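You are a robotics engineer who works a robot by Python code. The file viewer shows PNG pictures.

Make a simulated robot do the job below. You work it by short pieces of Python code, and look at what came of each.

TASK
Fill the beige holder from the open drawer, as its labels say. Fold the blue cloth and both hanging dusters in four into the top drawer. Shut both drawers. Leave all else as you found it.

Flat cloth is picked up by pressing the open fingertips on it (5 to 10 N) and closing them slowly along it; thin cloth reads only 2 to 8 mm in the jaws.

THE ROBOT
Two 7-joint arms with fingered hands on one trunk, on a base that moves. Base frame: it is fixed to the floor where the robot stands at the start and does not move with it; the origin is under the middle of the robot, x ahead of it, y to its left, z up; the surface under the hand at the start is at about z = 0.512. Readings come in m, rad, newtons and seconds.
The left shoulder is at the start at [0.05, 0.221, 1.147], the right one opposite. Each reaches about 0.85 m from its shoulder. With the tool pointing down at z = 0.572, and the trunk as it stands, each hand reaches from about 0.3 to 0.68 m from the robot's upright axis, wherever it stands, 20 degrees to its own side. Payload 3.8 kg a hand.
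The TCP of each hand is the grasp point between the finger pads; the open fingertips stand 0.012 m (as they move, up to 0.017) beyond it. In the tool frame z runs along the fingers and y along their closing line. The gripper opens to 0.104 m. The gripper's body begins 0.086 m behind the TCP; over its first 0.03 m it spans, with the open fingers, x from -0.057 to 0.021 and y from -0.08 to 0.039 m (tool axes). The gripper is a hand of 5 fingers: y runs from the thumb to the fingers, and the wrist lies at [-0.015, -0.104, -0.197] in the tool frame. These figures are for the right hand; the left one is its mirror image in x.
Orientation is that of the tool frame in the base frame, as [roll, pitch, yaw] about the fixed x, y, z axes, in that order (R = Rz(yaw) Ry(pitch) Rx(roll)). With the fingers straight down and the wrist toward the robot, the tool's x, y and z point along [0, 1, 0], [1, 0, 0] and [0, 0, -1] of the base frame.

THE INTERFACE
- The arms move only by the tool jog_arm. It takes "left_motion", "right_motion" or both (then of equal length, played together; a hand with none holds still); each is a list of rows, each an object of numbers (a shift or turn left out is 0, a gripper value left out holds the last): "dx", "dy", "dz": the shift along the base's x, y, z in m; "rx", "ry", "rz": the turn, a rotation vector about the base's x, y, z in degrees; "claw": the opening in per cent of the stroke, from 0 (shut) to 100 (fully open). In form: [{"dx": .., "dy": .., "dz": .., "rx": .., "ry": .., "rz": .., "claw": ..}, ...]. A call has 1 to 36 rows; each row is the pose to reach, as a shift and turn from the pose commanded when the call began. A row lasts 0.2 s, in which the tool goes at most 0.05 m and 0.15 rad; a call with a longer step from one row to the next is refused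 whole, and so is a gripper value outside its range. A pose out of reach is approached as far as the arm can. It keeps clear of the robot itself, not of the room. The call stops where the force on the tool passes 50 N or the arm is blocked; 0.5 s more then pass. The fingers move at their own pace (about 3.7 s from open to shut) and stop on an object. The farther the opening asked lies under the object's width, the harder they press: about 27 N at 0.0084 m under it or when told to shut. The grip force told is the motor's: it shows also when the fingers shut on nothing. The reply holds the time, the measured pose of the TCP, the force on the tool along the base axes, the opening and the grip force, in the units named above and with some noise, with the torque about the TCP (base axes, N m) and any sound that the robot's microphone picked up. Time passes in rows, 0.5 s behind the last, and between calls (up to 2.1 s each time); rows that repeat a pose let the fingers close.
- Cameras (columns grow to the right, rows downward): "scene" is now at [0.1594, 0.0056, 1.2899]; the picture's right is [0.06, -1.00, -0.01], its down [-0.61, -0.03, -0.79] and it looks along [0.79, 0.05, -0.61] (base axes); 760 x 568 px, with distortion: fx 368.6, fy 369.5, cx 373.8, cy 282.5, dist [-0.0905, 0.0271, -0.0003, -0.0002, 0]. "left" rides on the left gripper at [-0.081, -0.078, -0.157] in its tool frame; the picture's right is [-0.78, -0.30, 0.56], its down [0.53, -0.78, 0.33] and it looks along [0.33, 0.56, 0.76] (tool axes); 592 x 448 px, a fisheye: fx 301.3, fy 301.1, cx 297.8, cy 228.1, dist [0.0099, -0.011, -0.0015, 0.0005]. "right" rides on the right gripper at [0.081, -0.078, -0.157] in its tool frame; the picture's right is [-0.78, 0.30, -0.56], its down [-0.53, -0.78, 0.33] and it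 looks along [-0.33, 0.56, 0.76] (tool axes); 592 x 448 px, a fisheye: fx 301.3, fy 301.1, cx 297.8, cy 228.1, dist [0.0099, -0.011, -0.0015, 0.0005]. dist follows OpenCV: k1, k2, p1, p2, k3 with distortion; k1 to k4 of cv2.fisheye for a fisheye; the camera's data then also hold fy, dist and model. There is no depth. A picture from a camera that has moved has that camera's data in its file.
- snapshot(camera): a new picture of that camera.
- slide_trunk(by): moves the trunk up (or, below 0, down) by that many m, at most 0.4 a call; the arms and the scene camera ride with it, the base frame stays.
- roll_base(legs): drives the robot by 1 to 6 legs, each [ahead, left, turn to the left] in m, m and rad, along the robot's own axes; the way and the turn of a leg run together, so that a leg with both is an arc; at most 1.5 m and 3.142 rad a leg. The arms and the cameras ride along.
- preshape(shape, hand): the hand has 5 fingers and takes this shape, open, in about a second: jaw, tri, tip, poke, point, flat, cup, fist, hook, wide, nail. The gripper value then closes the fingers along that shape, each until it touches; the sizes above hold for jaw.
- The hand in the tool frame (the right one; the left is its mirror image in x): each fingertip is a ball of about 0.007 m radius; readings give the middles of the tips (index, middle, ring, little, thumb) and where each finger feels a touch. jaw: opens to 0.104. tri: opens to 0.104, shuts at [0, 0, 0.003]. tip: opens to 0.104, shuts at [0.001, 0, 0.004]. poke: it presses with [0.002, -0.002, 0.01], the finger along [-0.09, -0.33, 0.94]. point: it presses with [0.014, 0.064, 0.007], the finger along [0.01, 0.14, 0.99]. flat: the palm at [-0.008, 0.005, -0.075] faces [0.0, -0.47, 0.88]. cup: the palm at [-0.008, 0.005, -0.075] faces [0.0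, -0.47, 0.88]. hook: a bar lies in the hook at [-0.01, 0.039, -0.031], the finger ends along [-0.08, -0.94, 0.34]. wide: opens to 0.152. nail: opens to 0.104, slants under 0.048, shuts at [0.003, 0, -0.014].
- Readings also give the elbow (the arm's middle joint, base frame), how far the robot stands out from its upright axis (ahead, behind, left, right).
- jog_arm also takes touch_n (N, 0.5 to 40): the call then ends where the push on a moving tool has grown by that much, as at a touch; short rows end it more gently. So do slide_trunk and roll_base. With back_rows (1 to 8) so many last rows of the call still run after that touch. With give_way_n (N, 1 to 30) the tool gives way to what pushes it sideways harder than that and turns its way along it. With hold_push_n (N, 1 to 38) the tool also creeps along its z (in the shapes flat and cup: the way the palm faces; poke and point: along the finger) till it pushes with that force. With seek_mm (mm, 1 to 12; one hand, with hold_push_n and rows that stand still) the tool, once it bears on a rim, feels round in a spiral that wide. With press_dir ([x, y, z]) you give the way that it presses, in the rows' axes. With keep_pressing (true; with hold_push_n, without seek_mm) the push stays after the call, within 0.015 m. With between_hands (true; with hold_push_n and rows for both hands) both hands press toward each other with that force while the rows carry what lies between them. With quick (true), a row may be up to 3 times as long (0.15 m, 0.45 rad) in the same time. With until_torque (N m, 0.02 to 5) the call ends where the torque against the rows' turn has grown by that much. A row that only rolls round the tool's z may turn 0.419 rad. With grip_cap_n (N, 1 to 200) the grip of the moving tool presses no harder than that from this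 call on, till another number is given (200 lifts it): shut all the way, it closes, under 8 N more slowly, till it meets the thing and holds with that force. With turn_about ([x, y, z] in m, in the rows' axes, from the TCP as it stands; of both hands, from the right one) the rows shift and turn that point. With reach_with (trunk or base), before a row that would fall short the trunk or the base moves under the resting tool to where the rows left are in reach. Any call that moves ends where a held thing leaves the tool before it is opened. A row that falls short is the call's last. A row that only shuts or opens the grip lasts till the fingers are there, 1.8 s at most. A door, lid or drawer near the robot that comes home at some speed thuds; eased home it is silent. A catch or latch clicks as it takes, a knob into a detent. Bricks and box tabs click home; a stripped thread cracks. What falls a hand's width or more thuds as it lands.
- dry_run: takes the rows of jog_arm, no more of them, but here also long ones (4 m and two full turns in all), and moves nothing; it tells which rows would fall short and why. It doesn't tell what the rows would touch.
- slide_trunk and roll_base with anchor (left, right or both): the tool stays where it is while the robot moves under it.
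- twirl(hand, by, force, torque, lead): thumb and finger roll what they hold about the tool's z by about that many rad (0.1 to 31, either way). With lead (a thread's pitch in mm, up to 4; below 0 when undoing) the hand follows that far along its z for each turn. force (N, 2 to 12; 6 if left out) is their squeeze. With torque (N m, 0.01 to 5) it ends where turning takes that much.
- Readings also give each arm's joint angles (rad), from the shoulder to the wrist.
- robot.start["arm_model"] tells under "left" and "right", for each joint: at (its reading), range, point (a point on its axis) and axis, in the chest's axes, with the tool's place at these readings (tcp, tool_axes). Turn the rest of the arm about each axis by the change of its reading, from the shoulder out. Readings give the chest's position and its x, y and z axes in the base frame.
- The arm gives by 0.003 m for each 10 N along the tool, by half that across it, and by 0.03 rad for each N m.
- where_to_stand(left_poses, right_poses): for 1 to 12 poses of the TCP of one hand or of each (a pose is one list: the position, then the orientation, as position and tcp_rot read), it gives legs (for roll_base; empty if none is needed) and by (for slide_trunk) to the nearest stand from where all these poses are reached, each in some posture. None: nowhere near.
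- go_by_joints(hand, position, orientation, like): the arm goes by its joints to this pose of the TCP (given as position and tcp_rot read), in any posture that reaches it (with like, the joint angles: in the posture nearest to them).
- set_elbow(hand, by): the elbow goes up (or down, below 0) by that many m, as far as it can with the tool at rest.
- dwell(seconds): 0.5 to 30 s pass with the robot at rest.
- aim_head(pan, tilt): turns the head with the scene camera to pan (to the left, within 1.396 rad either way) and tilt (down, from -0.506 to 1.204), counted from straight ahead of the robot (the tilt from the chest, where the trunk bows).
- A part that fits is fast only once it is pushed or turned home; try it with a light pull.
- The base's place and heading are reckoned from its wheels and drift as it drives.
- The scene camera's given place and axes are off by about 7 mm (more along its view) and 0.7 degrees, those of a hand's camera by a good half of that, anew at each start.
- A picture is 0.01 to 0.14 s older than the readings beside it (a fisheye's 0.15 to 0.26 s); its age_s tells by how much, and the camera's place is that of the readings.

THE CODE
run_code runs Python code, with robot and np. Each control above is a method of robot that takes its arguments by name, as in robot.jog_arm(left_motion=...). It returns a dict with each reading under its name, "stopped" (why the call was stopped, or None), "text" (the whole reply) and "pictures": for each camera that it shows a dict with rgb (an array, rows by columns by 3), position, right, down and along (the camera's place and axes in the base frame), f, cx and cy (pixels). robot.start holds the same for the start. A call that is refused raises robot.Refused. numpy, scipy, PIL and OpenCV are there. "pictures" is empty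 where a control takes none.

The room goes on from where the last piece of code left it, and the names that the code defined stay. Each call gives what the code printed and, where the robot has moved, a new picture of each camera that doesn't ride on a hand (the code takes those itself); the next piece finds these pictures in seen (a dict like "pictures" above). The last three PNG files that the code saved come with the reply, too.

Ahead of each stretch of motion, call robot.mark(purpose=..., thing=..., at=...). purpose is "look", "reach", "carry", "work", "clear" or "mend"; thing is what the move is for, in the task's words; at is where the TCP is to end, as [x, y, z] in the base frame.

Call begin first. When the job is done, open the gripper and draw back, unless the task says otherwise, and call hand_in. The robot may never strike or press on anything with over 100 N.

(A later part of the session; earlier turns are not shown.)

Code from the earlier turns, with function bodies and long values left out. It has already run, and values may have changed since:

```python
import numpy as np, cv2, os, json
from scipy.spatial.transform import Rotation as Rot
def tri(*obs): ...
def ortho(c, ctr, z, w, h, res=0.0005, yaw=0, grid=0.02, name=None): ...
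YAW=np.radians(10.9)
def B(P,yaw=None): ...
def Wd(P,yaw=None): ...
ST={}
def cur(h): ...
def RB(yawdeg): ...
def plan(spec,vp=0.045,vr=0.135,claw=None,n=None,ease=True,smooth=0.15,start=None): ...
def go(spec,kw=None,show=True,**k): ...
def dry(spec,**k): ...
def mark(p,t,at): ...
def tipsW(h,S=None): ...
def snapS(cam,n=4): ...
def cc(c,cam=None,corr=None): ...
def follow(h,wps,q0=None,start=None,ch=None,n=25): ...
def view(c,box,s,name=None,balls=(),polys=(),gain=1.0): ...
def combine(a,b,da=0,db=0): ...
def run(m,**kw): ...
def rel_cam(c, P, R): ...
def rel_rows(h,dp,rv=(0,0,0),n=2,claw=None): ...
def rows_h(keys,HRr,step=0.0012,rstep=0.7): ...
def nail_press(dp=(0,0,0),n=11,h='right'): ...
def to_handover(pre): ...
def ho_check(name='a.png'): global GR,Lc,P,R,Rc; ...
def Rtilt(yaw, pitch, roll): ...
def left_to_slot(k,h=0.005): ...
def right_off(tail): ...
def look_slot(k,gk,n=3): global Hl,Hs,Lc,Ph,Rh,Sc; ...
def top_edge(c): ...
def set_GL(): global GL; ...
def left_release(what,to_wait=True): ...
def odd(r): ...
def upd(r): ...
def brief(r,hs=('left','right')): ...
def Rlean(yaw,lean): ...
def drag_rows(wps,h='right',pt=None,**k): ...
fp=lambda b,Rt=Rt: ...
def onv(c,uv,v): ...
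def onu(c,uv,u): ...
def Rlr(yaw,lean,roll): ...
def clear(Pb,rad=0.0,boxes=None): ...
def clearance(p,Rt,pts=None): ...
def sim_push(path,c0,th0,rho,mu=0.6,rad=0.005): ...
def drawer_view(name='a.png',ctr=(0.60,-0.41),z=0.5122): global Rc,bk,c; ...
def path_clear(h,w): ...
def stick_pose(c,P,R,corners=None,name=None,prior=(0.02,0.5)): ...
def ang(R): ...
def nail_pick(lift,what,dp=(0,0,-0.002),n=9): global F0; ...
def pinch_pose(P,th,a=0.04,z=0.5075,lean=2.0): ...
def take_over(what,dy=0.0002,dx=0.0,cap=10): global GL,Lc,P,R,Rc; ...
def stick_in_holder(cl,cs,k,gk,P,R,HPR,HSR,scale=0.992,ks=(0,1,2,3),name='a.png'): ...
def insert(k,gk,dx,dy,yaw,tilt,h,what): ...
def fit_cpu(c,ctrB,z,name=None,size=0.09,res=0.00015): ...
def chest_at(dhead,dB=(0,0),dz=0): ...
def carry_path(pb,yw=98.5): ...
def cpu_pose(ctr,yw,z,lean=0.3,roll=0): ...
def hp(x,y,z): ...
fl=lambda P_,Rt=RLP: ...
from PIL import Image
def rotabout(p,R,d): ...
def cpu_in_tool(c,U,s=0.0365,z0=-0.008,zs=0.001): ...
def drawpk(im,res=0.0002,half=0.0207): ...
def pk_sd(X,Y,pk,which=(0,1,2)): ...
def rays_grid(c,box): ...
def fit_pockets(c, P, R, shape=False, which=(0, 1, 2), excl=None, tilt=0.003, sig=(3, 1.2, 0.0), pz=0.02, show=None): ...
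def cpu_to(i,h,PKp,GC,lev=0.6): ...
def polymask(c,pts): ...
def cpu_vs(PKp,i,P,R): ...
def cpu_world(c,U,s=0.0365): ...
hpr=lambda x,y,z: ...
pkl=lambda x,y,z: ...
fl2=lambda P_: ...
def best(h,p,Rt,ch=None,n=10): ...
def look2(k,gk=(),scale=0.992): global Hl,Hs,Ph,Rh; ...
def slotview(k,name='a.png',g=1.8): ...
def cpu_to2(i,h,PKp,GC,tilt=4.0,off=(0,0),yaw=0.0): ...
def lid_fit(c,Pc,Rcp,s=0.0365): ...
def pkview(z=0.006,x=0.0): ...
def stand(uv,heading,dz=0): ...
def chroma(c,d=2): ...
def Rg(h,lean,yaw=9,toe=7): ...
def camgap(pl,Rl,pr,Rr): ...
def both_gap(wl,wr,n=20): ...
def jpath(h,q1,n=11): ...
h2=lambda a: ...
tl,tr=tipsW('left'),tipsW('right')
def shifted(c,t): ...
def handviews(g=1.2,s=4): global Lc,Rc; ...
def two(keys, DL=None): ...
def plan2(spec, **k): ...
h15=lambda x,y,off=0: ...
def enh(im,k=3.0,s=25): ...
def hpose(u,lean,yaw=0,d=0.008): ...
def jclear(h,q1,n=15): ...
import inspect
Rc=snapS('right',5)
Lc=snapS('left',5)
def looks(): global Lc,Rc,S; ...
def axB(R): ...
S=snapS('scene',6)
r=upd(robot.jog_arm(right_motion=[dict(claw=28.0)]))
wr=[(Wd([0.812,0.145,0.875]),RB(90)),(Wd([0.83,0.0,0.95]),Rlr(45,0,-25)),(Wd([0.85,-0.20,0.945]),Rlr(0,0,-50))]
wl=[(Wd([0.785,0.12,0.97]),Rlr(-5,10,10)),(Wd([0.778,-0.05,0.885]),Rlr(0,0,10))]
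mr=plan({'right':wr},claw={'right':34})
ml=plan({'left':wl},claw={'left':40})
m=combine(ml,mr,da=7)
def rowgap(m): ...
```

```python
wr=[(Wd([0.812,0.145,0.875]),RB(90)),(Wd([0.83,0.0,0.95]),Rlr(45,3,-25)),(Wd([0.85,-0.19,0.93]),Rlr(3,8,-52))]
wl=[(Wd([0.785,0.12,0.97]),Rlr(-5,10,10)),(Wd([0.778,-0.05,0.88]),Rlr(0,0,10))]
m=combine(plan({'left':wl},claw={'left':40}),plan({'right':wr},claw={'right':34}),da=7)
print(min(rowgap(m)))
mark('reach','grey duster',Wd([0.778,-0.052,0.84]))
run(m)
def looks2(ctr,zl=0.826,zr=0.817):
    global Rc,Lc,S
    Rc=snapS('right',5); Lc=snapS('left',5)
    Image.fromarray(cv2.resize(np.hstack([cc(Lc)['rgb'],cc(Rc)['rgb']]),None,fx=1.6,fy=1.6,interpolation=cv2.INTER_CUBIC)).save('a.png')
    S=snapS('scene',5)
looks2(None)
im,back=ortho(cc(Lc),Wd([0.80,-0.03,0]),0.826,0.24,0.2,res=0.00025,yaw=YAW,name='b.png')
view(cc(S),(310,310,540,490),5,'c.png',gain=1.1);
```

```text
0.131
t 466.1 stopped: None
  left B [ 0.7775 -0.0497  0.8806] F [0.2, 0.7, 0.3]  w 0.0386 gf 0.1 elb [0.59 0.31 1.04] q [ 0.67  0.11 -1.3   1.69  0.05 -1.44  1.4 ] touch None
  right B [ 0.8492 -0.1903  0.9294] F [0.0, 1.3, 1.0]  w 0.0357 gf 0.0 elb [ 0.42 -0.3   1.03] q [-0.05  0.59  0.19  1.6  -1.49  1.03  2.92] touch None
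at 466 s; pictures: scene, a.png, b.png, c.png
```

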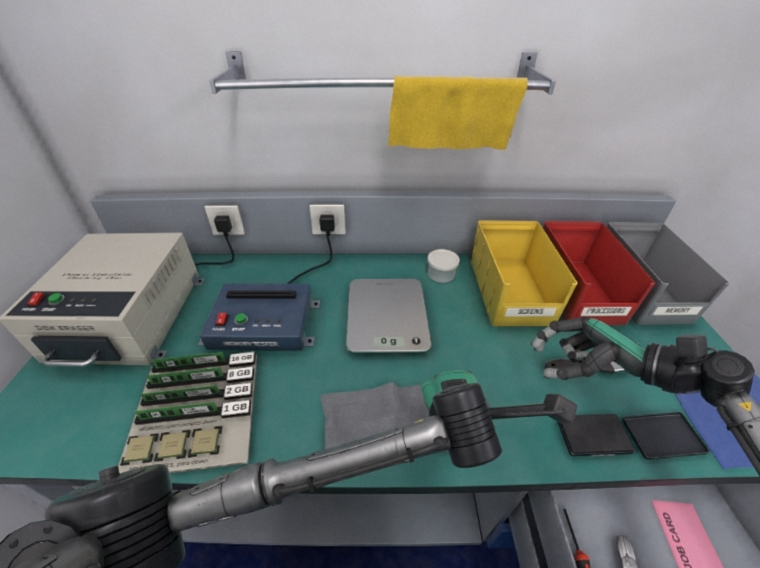

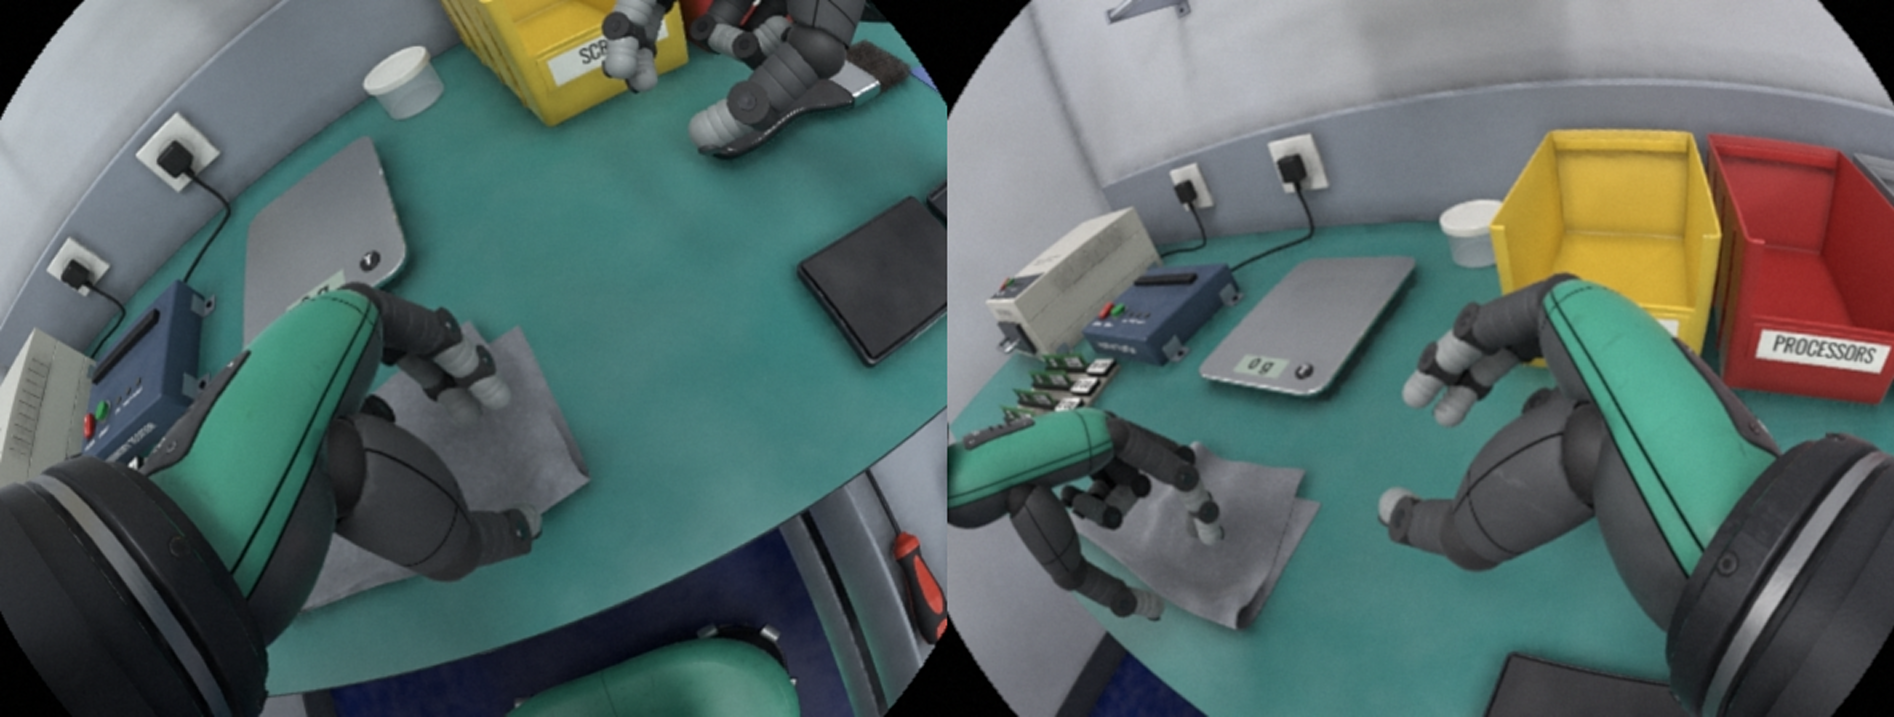

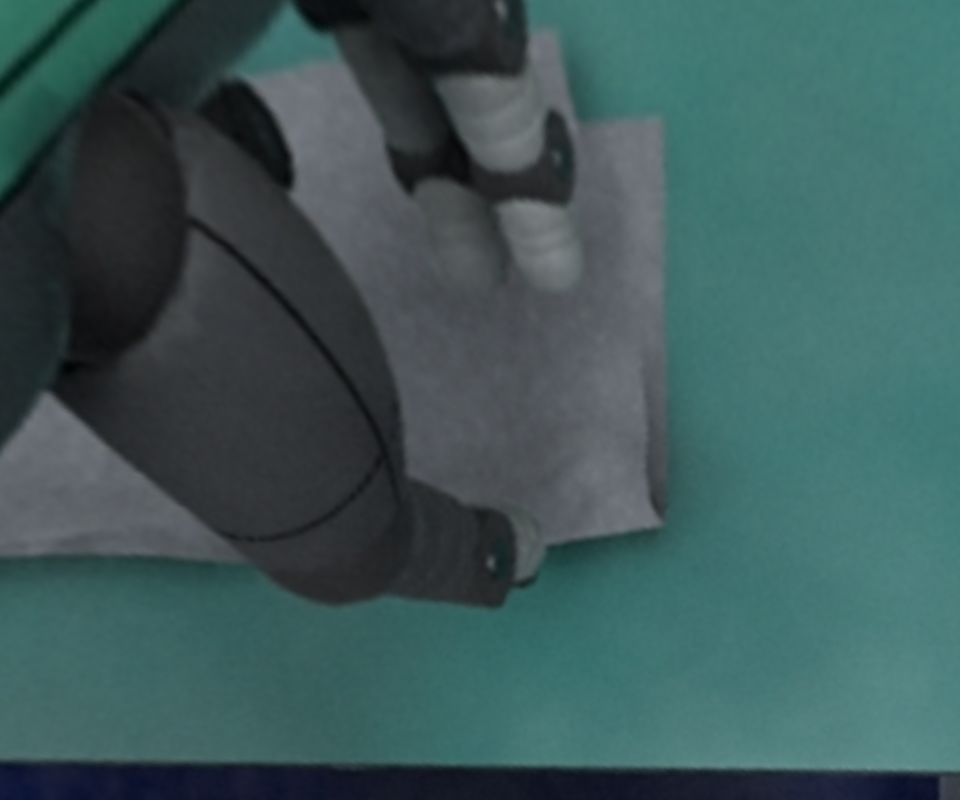

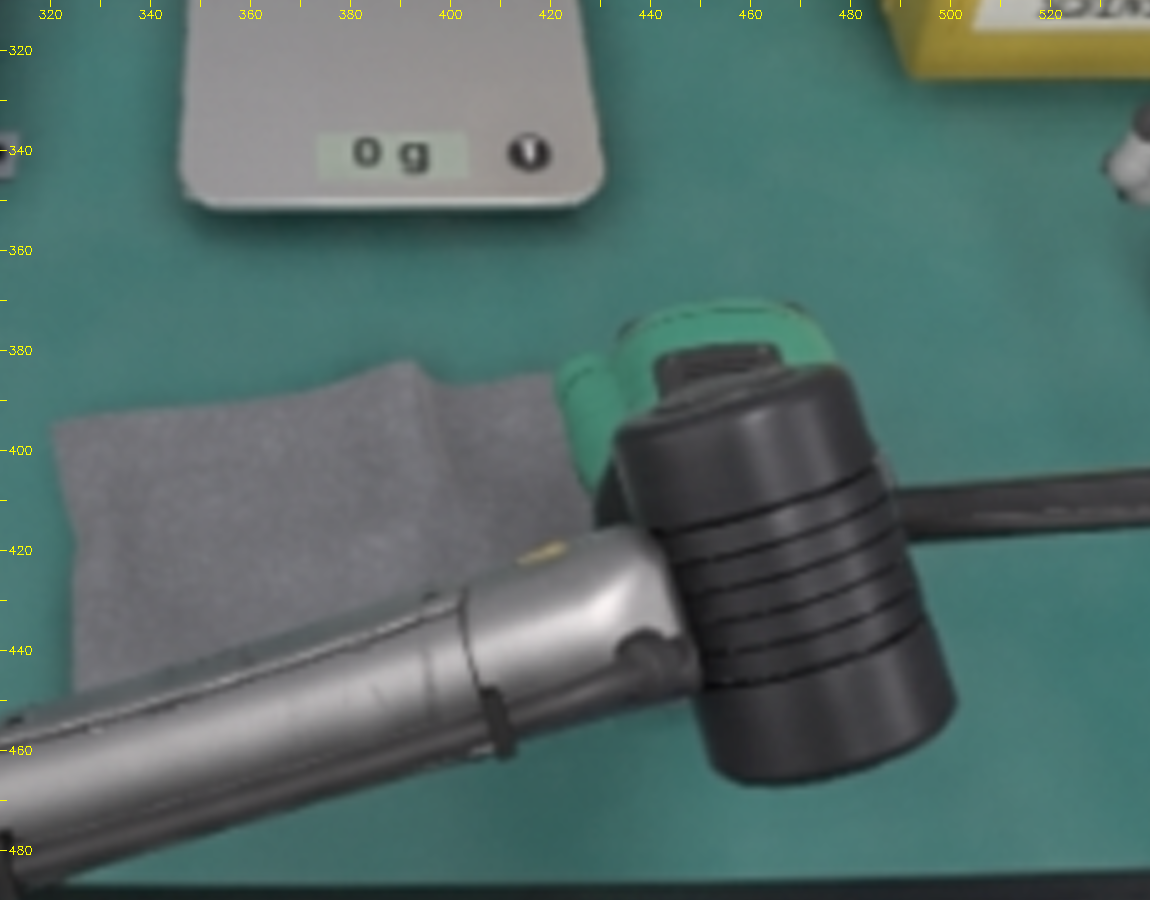

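```python
go({'left':[(Wd([0.778,-0.046,0.848]),Rlr(0,0,4))]},vp=0.02)
r=go({'left':[(Wd([0.778,-0.046,0.826]),Rlr(0,0,4))]},vp=0.003,ease=False,kw=dict(touch_n=2.5))
mark('work','grey duster',cur('left')[0])
r=upd(robot.jog_arm(left_motion=[dict(claw=0.0),dict(claw=0.0)],grip_cap_n=14)); brief(r,('left',))
print(ST['left_fingertips'])
looks2(None)
```

```text
t 467.6 stopped: None
  left B [ 0.7786 -0.0448  0.8471] F [0.1, 0.4, 0.1]  w 0.0386 gf 0.1 elb [0.58 0.3  1.04] q [ 0.66  0.07 -1.34  1.58  0.01 -1.45  1.38] touch None
  !! stopped in row 8 (left hand): the force on the tool changed by as much as was asked; the commanded pose now lies on the row's line, as far along as the tool got
t 469.7 stopped: stopped in row 8 (left hand): the force on the tool changed by as much as was asked; the c
  left B [ 0.7786 -0.0469  0.833 ] F [0.0, -0.3, 0.7]  w 0.0402 gf 0.1 elb [0.58 0.3  1.04] q [ 0.65  0.06 -1.35  1.54 -0.01 -1.41  1.39] touch None
t 472.4 stopped: None
  left B [ 0.7783 -0.0463  0.8335] F [1.0, 0.0, 2.7] [0.61, -0.25, 1.52] w 0.0 gf 14.0 elb [0.58 0.3  1.04] q [ 0.65  0.06 -1.35  1.54 -0.01 -1.41  1.39] touch None
[[-0.01, 0.0029, 0.0044], [0.008, 0.0051, 0.0043], [0.0256, -0.0067, -0.0618], [0.0362, -0.0063, -0.0685], [-0.001, -0.0089, 0.0042]]
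at 472 s; pictures: scene, a.png
```

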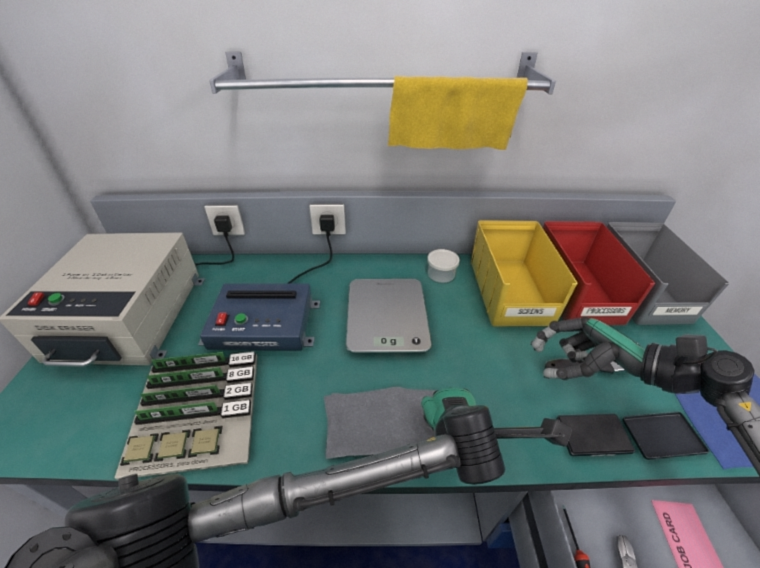

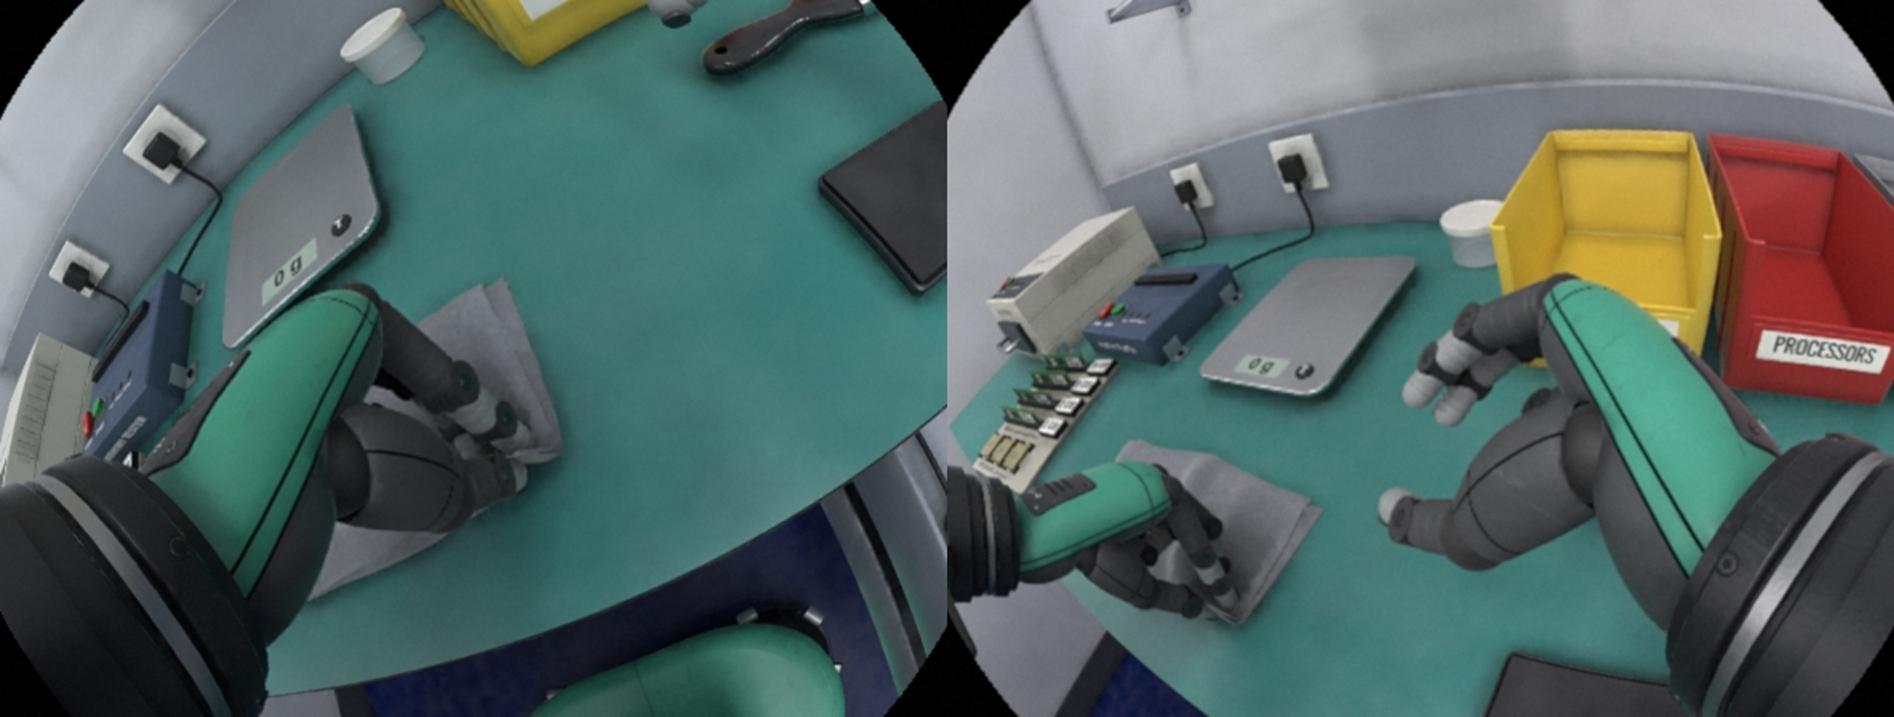

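```python
wl=[(Wd([0.785,-0.046,0.875]),Rlr(0,0,15)),(Wd([0.825,-0.044,0.935]),Rlr(0,0,38))]
print(robot.dry_run(**plan({'left':wl},vp=0.018))['text'].split('\n')[0], camgap(*wl[-1],*cur('right')))
go({'left':wl},vp=0.018)
looks2(None)
a=view(cc(Lc),(200,170,440,410),4,None,gain=1.15); b=view(cc(Rc),(60,190,300,430),4,None,gain=1.15); Image.fromarray(np.hstack([a,b])).save('b.png')
```

```text
every row is in reach 0.179
t 474.5 stopped: None
  left B [ 0.8243 -0.0433  0.9345] F [-0.4, -0.7, -0.7]  w 0.0 gf 13.9 elb [0.56 0.38 1.03] q [ 0.58  0.32 -1.07  1.82  0.24 -0.98  1.43] touch None
at 475 s; pictures: scene, a.png, b.png
```

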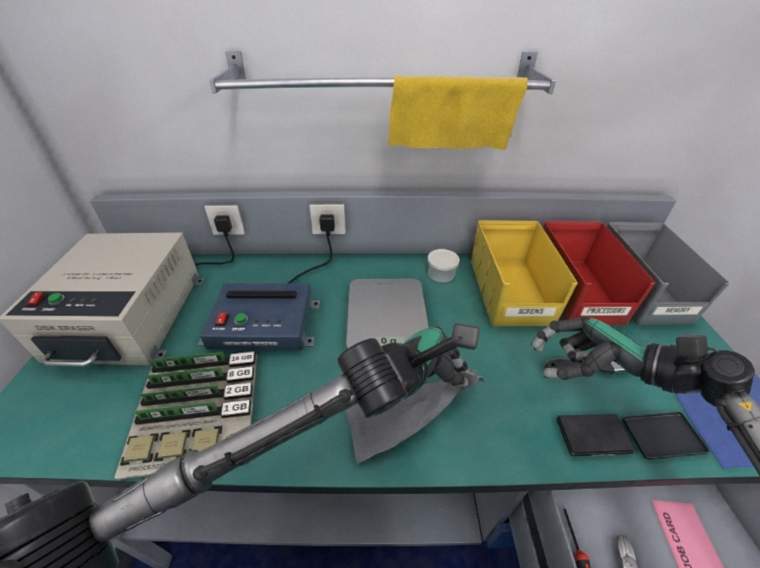

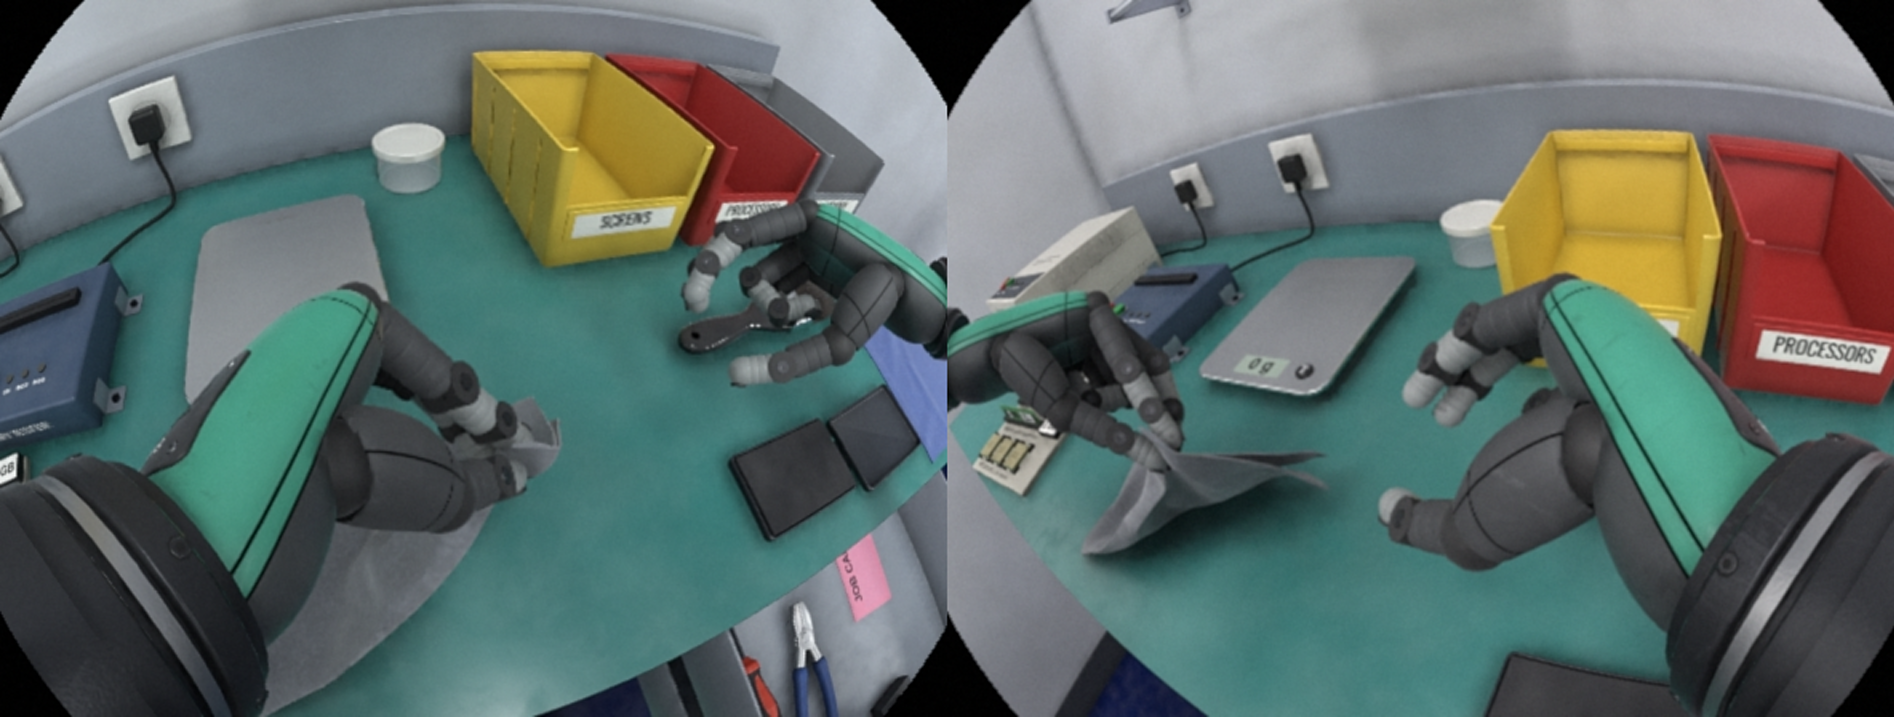

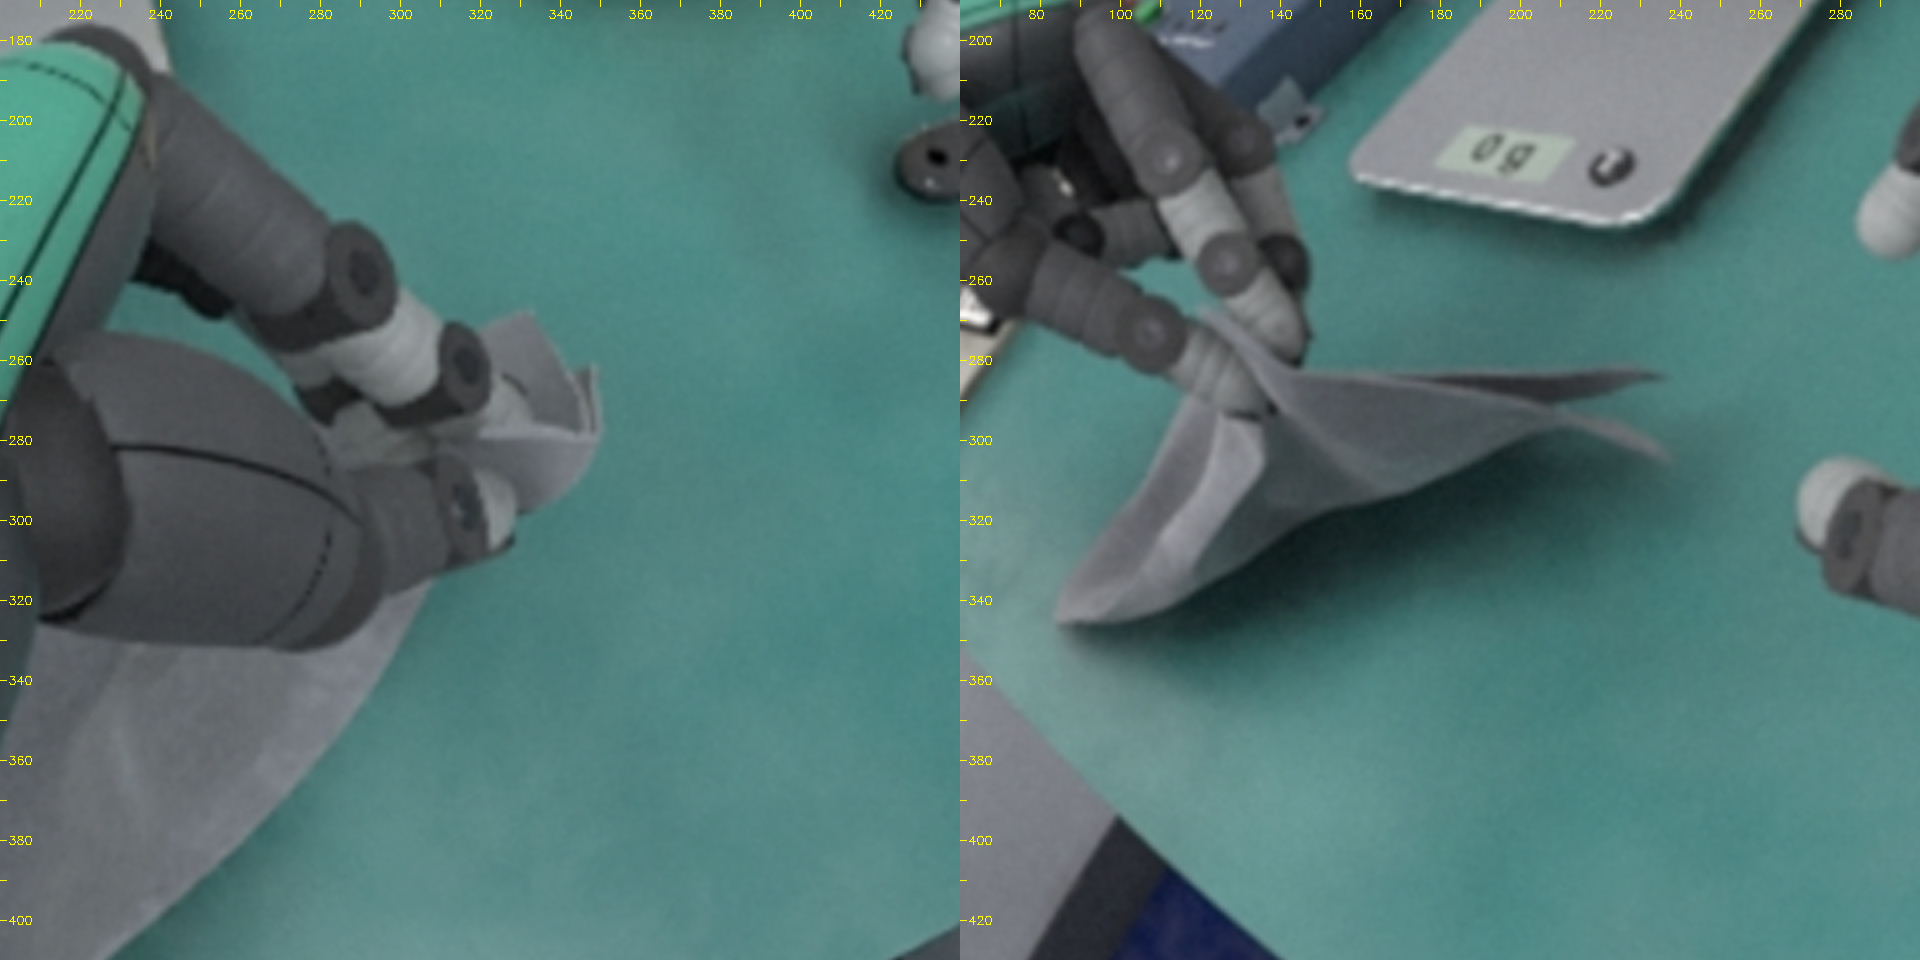

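```python
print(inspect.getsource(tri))
for nm,a,b in [('c1',(333,248),(236,284)),('c2',(349,262),(238,306)),('bend',(349,279),(143,283))]:
    o=tri([Lc,Rc],[a,b]) if len(inspect.signature(tri).parameters)==2 else tri(Lc,a,Rc,b)
    print(nm,o if not isinstance(o,tuple) else (B(o[0]),o[1:]), B(o) if not isinstance(o,tuple) else '')
tl=tipsW('left'); print(B(np.array(tl)))
print(B(np.array(tipsW('right'))))
view(cc(S),(330,310,520,480),6,'c.png',gain=1.15);
```

```text
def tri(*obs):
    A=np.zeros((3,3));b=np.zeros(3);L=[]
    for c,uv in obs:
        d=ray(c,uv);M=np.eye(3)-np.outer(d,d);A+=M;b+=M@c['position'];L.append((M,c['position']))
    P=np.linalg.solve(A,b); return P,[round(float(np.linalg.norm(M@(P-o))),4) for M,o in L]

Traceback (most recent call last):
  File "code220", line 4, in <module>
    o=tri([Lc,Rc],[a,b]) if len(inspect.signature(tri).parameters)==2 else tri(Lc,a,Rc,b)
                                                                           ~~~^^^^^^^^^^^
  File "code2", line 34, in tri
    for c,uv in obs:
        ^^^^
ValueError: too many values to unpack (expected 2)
at 475 s; pictures: none, as the robot has not moved
```

```python
for nm,a,b in [('c1',(333,248),(236,284)),('c2',(349,262),(238,306)),('bend',(349,279),(143,283)),('x1',(333,248),(238,306)),('x2',(349,262),(236,284))]:
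    P,e=tri((Lc,a),(Rc,b)); print(nm,B(P),e)
print(B(np.array(tipsW('left'))))
print(B(np.array(tipsW('right'))))
a=view(cc(Rc),(60,220,260,370),5,None,balls=list(tipsW('left')),gain=1.15); b=view(cc(S),(330,330,530,480),5,None,gain=1.15); Image.fromarray(np.hstack([a,b])).save('c.png')
```

```text
c1 [ 0.8777 -0.0978  0.8691] [0.0026, 0.0026]
c2 [ 0.8598 -0.1088  0.8634] [0.0042, 0.0042]
bend [ 0.8153 -0.0741  0.9386] [0.0019, 0.0019]
x1 [ 0.8719 -0.1009  0.8581] [0.0129, 0.0129]
x2 [ 0.8646 -0.1059  0.8759] [0.0054, 0.0054]
[[ 0.8271 -0.0539  0.9372]
 [ 0.8292 -0.0411  0.9248]
 [ 0.8203  0.0171  0.9711]
 [ 0.8182  0.0295  0.9669]
 [ 0.8153 -0.046   0.9315]]
[[ 0.8722 -0.1807  0.9375]
 [ 0.8766 -0.1913  0.9226]
 [ 0.8437 -0.2491  0.9421]
 [ 0.8439 -0.2619  0.9364]
 [ 0.8242 -0.1902  0.9236]]
at 475 s; pictures: c.png
```

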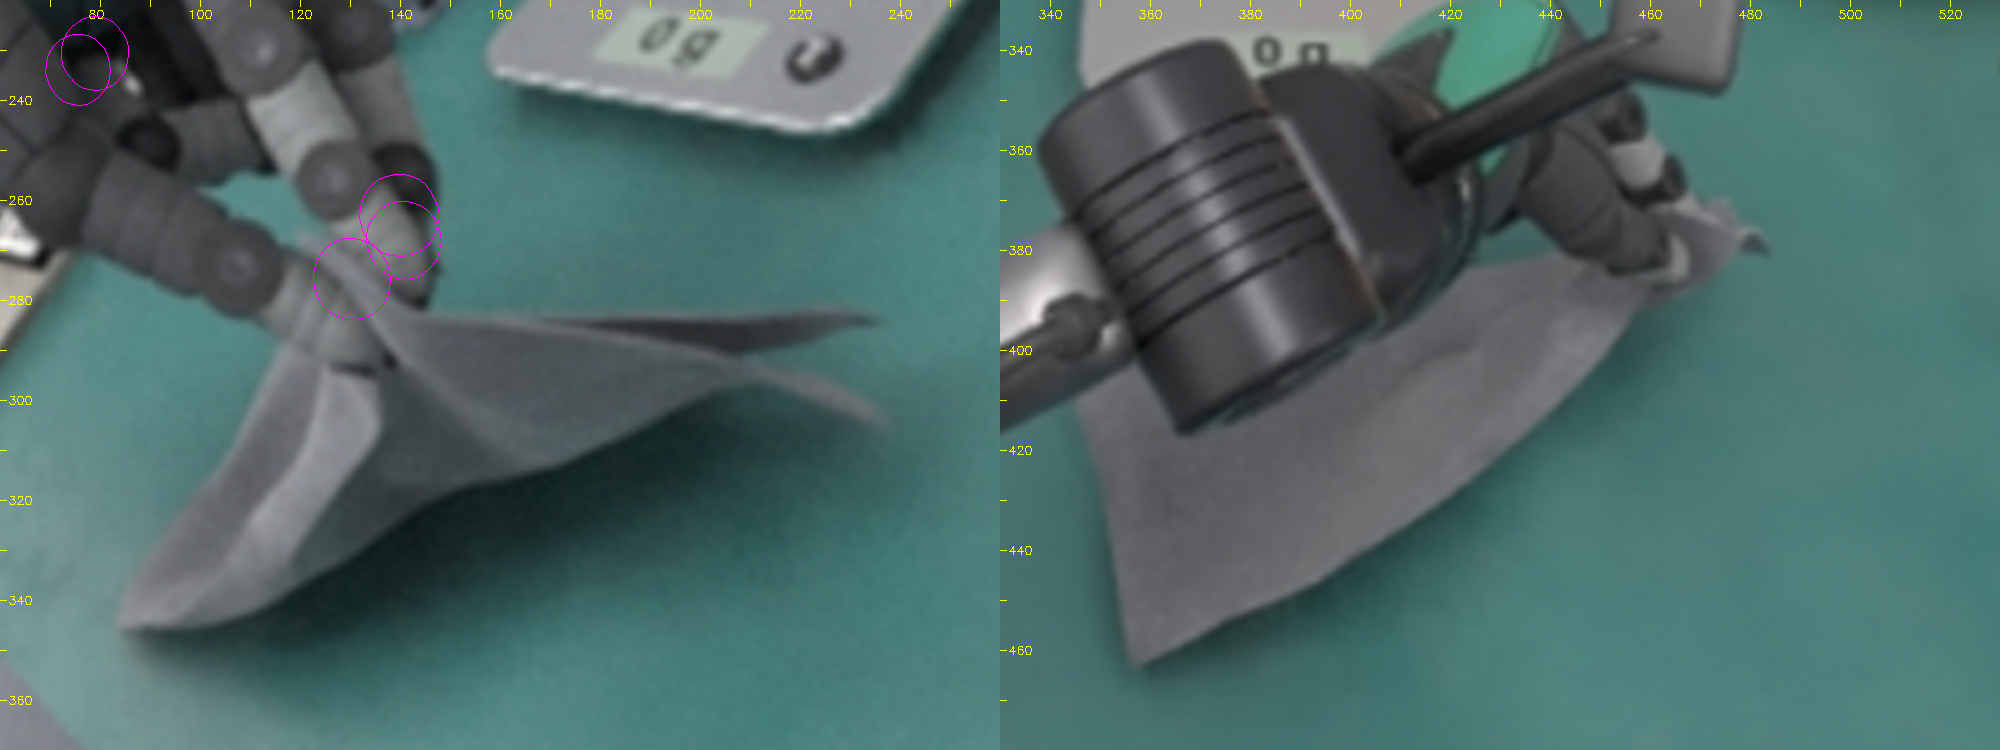

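```python
def Rzy(z,y):
    z=np.array(Wd(z),float); z/=np.linalg.norm(z); y=np.array(Wd(y),float); y-=z*(y@z); y/=np.linalg.norm(y)
    return Rot.from_matrix(np.c_[np.cross(y,z),y,z])
Rs=Rzy([0.06,0.84,-0.54],[0.88,0.15,0.42]); G=np.array([0.8435,-0.068,0.889]); zs=B(Rs.apply([0,0,1]))
print(axB(Rs),camgap(*cur('left'),Wd(G),Rs),clearance(Wd(G),Rs))
w=[(Wd(G-0.055*zs),Rs),(Wd(G),Rs)]
dry({'right':w})
mark('reach','grey duster',Wd(G))
go({'right':w[:1]},vp=0.03,claw={'right':42})
looks2(None)
tg=[Wd(G)+Rs.apply(t) for t in np.array(ST['right_fingertips'])[[0,1,4]]]
a=view(cc(Lc),(240,170,460,390),4,None,gain=1.15,balls=list(np.array(tipsW('right'))[[0,1,4]])); b=view(cc(Rc),(110,190,330,410),4,None,gain=1.15,balls=tg); Image.fromarray(np.hstack([a,b])).save('b.png')
```

```text
[[-0.44  0.51  0.74]
 [ 0.9   0.19  0.4 ]
 [ 0.06  0.84 -0.54]] 0.096 [0.04  0.162 0.068]
5 rows: every row is in reach
right fingertips at the last pose, as now bent (base frame): [[0.856, 0.109, 0.903], [0.867, 0.102, 0.89], [0.854, 0.034, 0.897], [0.859, 0.023, 0.893], [0.819, 0.086, 0.877]]
t 476.2 stopped: None
  right B [ 0.8409 -0.1132  0.9193] F [-0.2, 0.9, 1.2]  w 0.0427 gf 0.1 elb [ 0.42 -0.26  1.  ] q [-0.04  0.42  0.13  1.57 -1.36  1.05  2.52] touch None
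at 476 s; pictures: scene, a.png, b.png
```

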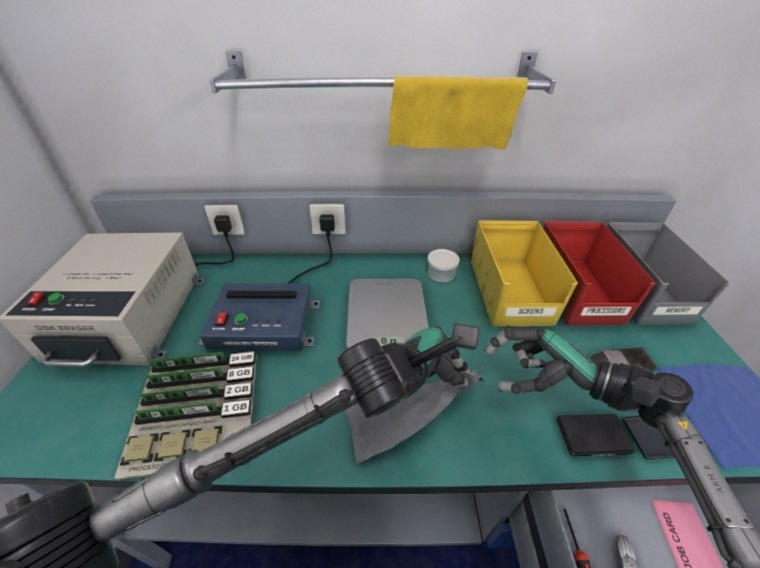

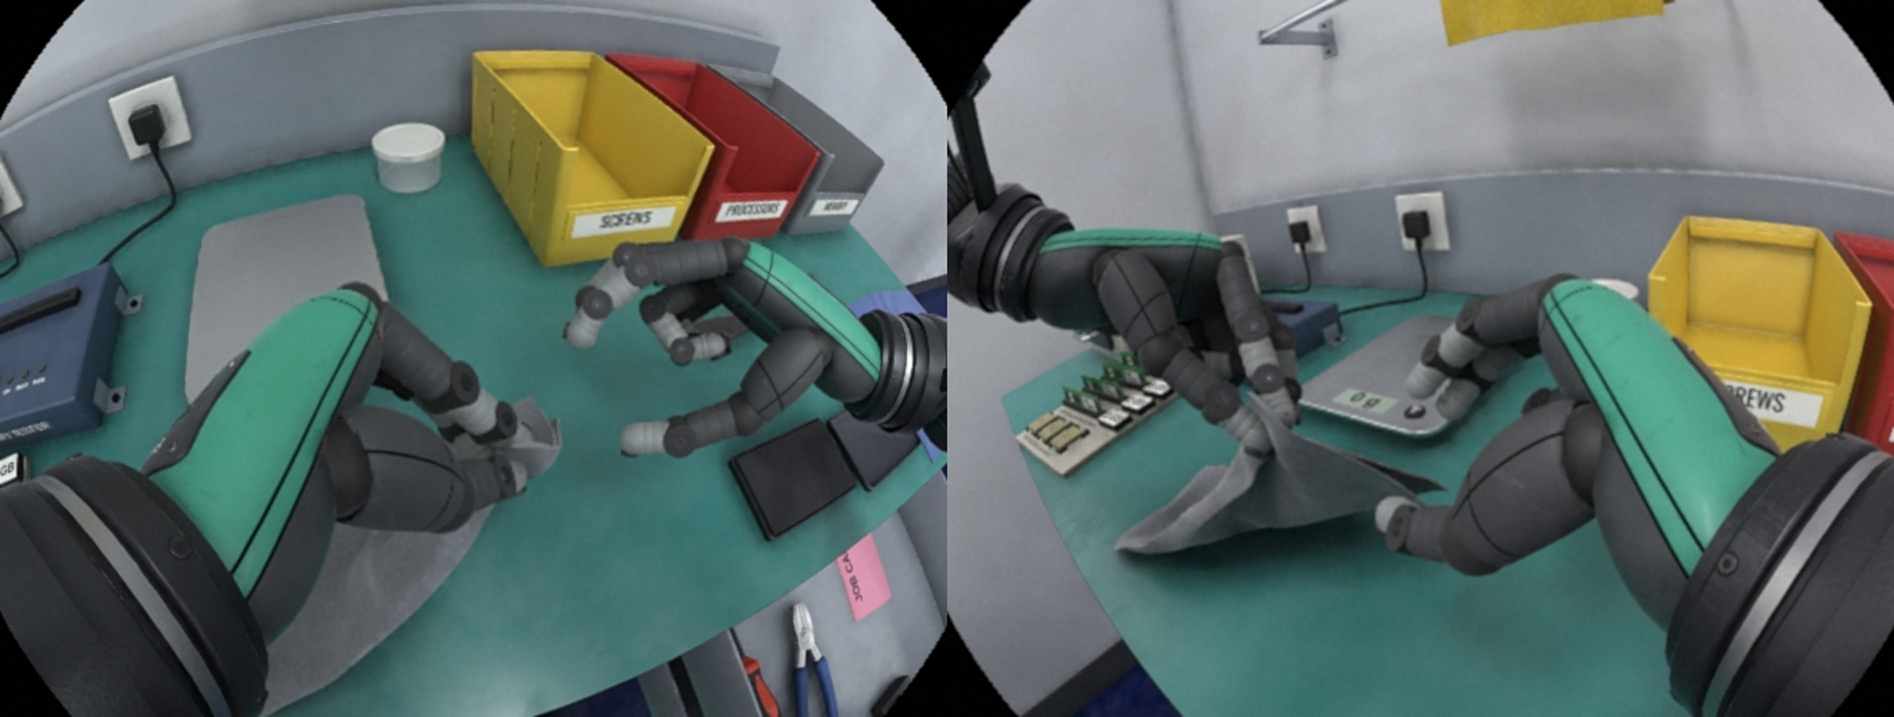

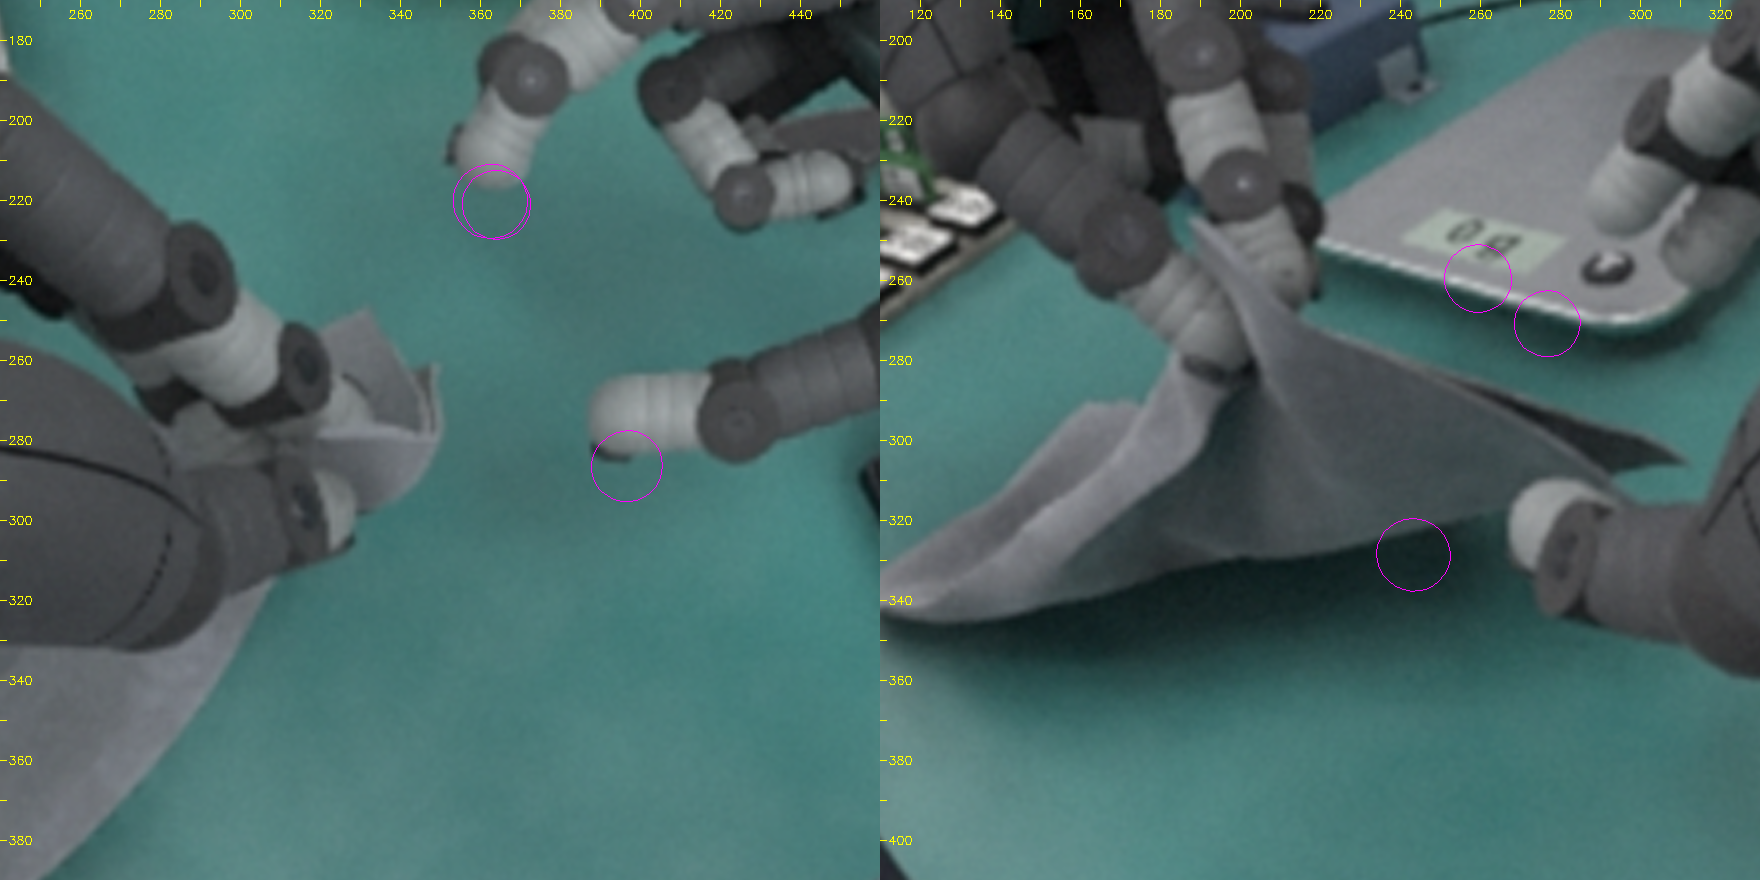

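```python
G=np.array([0.8405,-0.066,0.887])
go({'right':[(Wd(G),Rs)]},vp=0.02,kw=dict(touch_n=5))
r=upd(robot.jog_arm(right_motion=[dict(claw=0.0),dict(claw=0.0)],grip_cap_n=16)); brief(r,('right','left'))
print(ST['right_fingertips'])
looks2(None)
a=view(cc(Lc),(240,170,460,390),4,None,gain=1.15); b=view(cc(Rc),(150,170,370,390),4,None,gain=1.15); Image.fromarray(np.hstack([a,b])).save('b.png')
view(cc(S),(330,310,560,480),5,'c.png',gain=1.15);
```

```text
t 479.0 stopped: None
  right B [ 0.8397 -0.0666  0.8868] F [-0.3, 0.1, -0.1]  w 0.0427 gf 0.0 elb [ 0.42 -0.23  1.  ] q [-0.04  0.33  0.06  1.54 -1.41  0.99  2.46] touch None
t 482.1 stopped: None
  right B [ 0.8399 -0.0668  0.887 ] F [-0.3, 0.0, 0.4] [0.18, 0.12, -0.16] w 0.0 gf 16.2 elb [ 0.42 -0.23  1.  ] q [-0.04  0.33  0.06  1.54 -1.41  0.99  2.46] touch None
  left B [ 0.8246 -0.0436  0.9341] F [-0.1, -0.3, -1.2] [-0.35, -0.27, -0.7] w 0.0 gf 13.6 elb [0.56 0.38 1.03] q [ 0.58  0.32 -1.07  1.81  0.24 -0.98  1.43] touch None
[[0.0055, 0.0017, 0.0036], [-0.0093, -0.0009, 0.0042], [-0.0238, -0.007, -0.0625], [-0.0365, -0.0074, -0.0682], [-0.0003, -0.0093, 0.0037]]
at 483 s; pictures: scene, a.png, b.png, c.png
```

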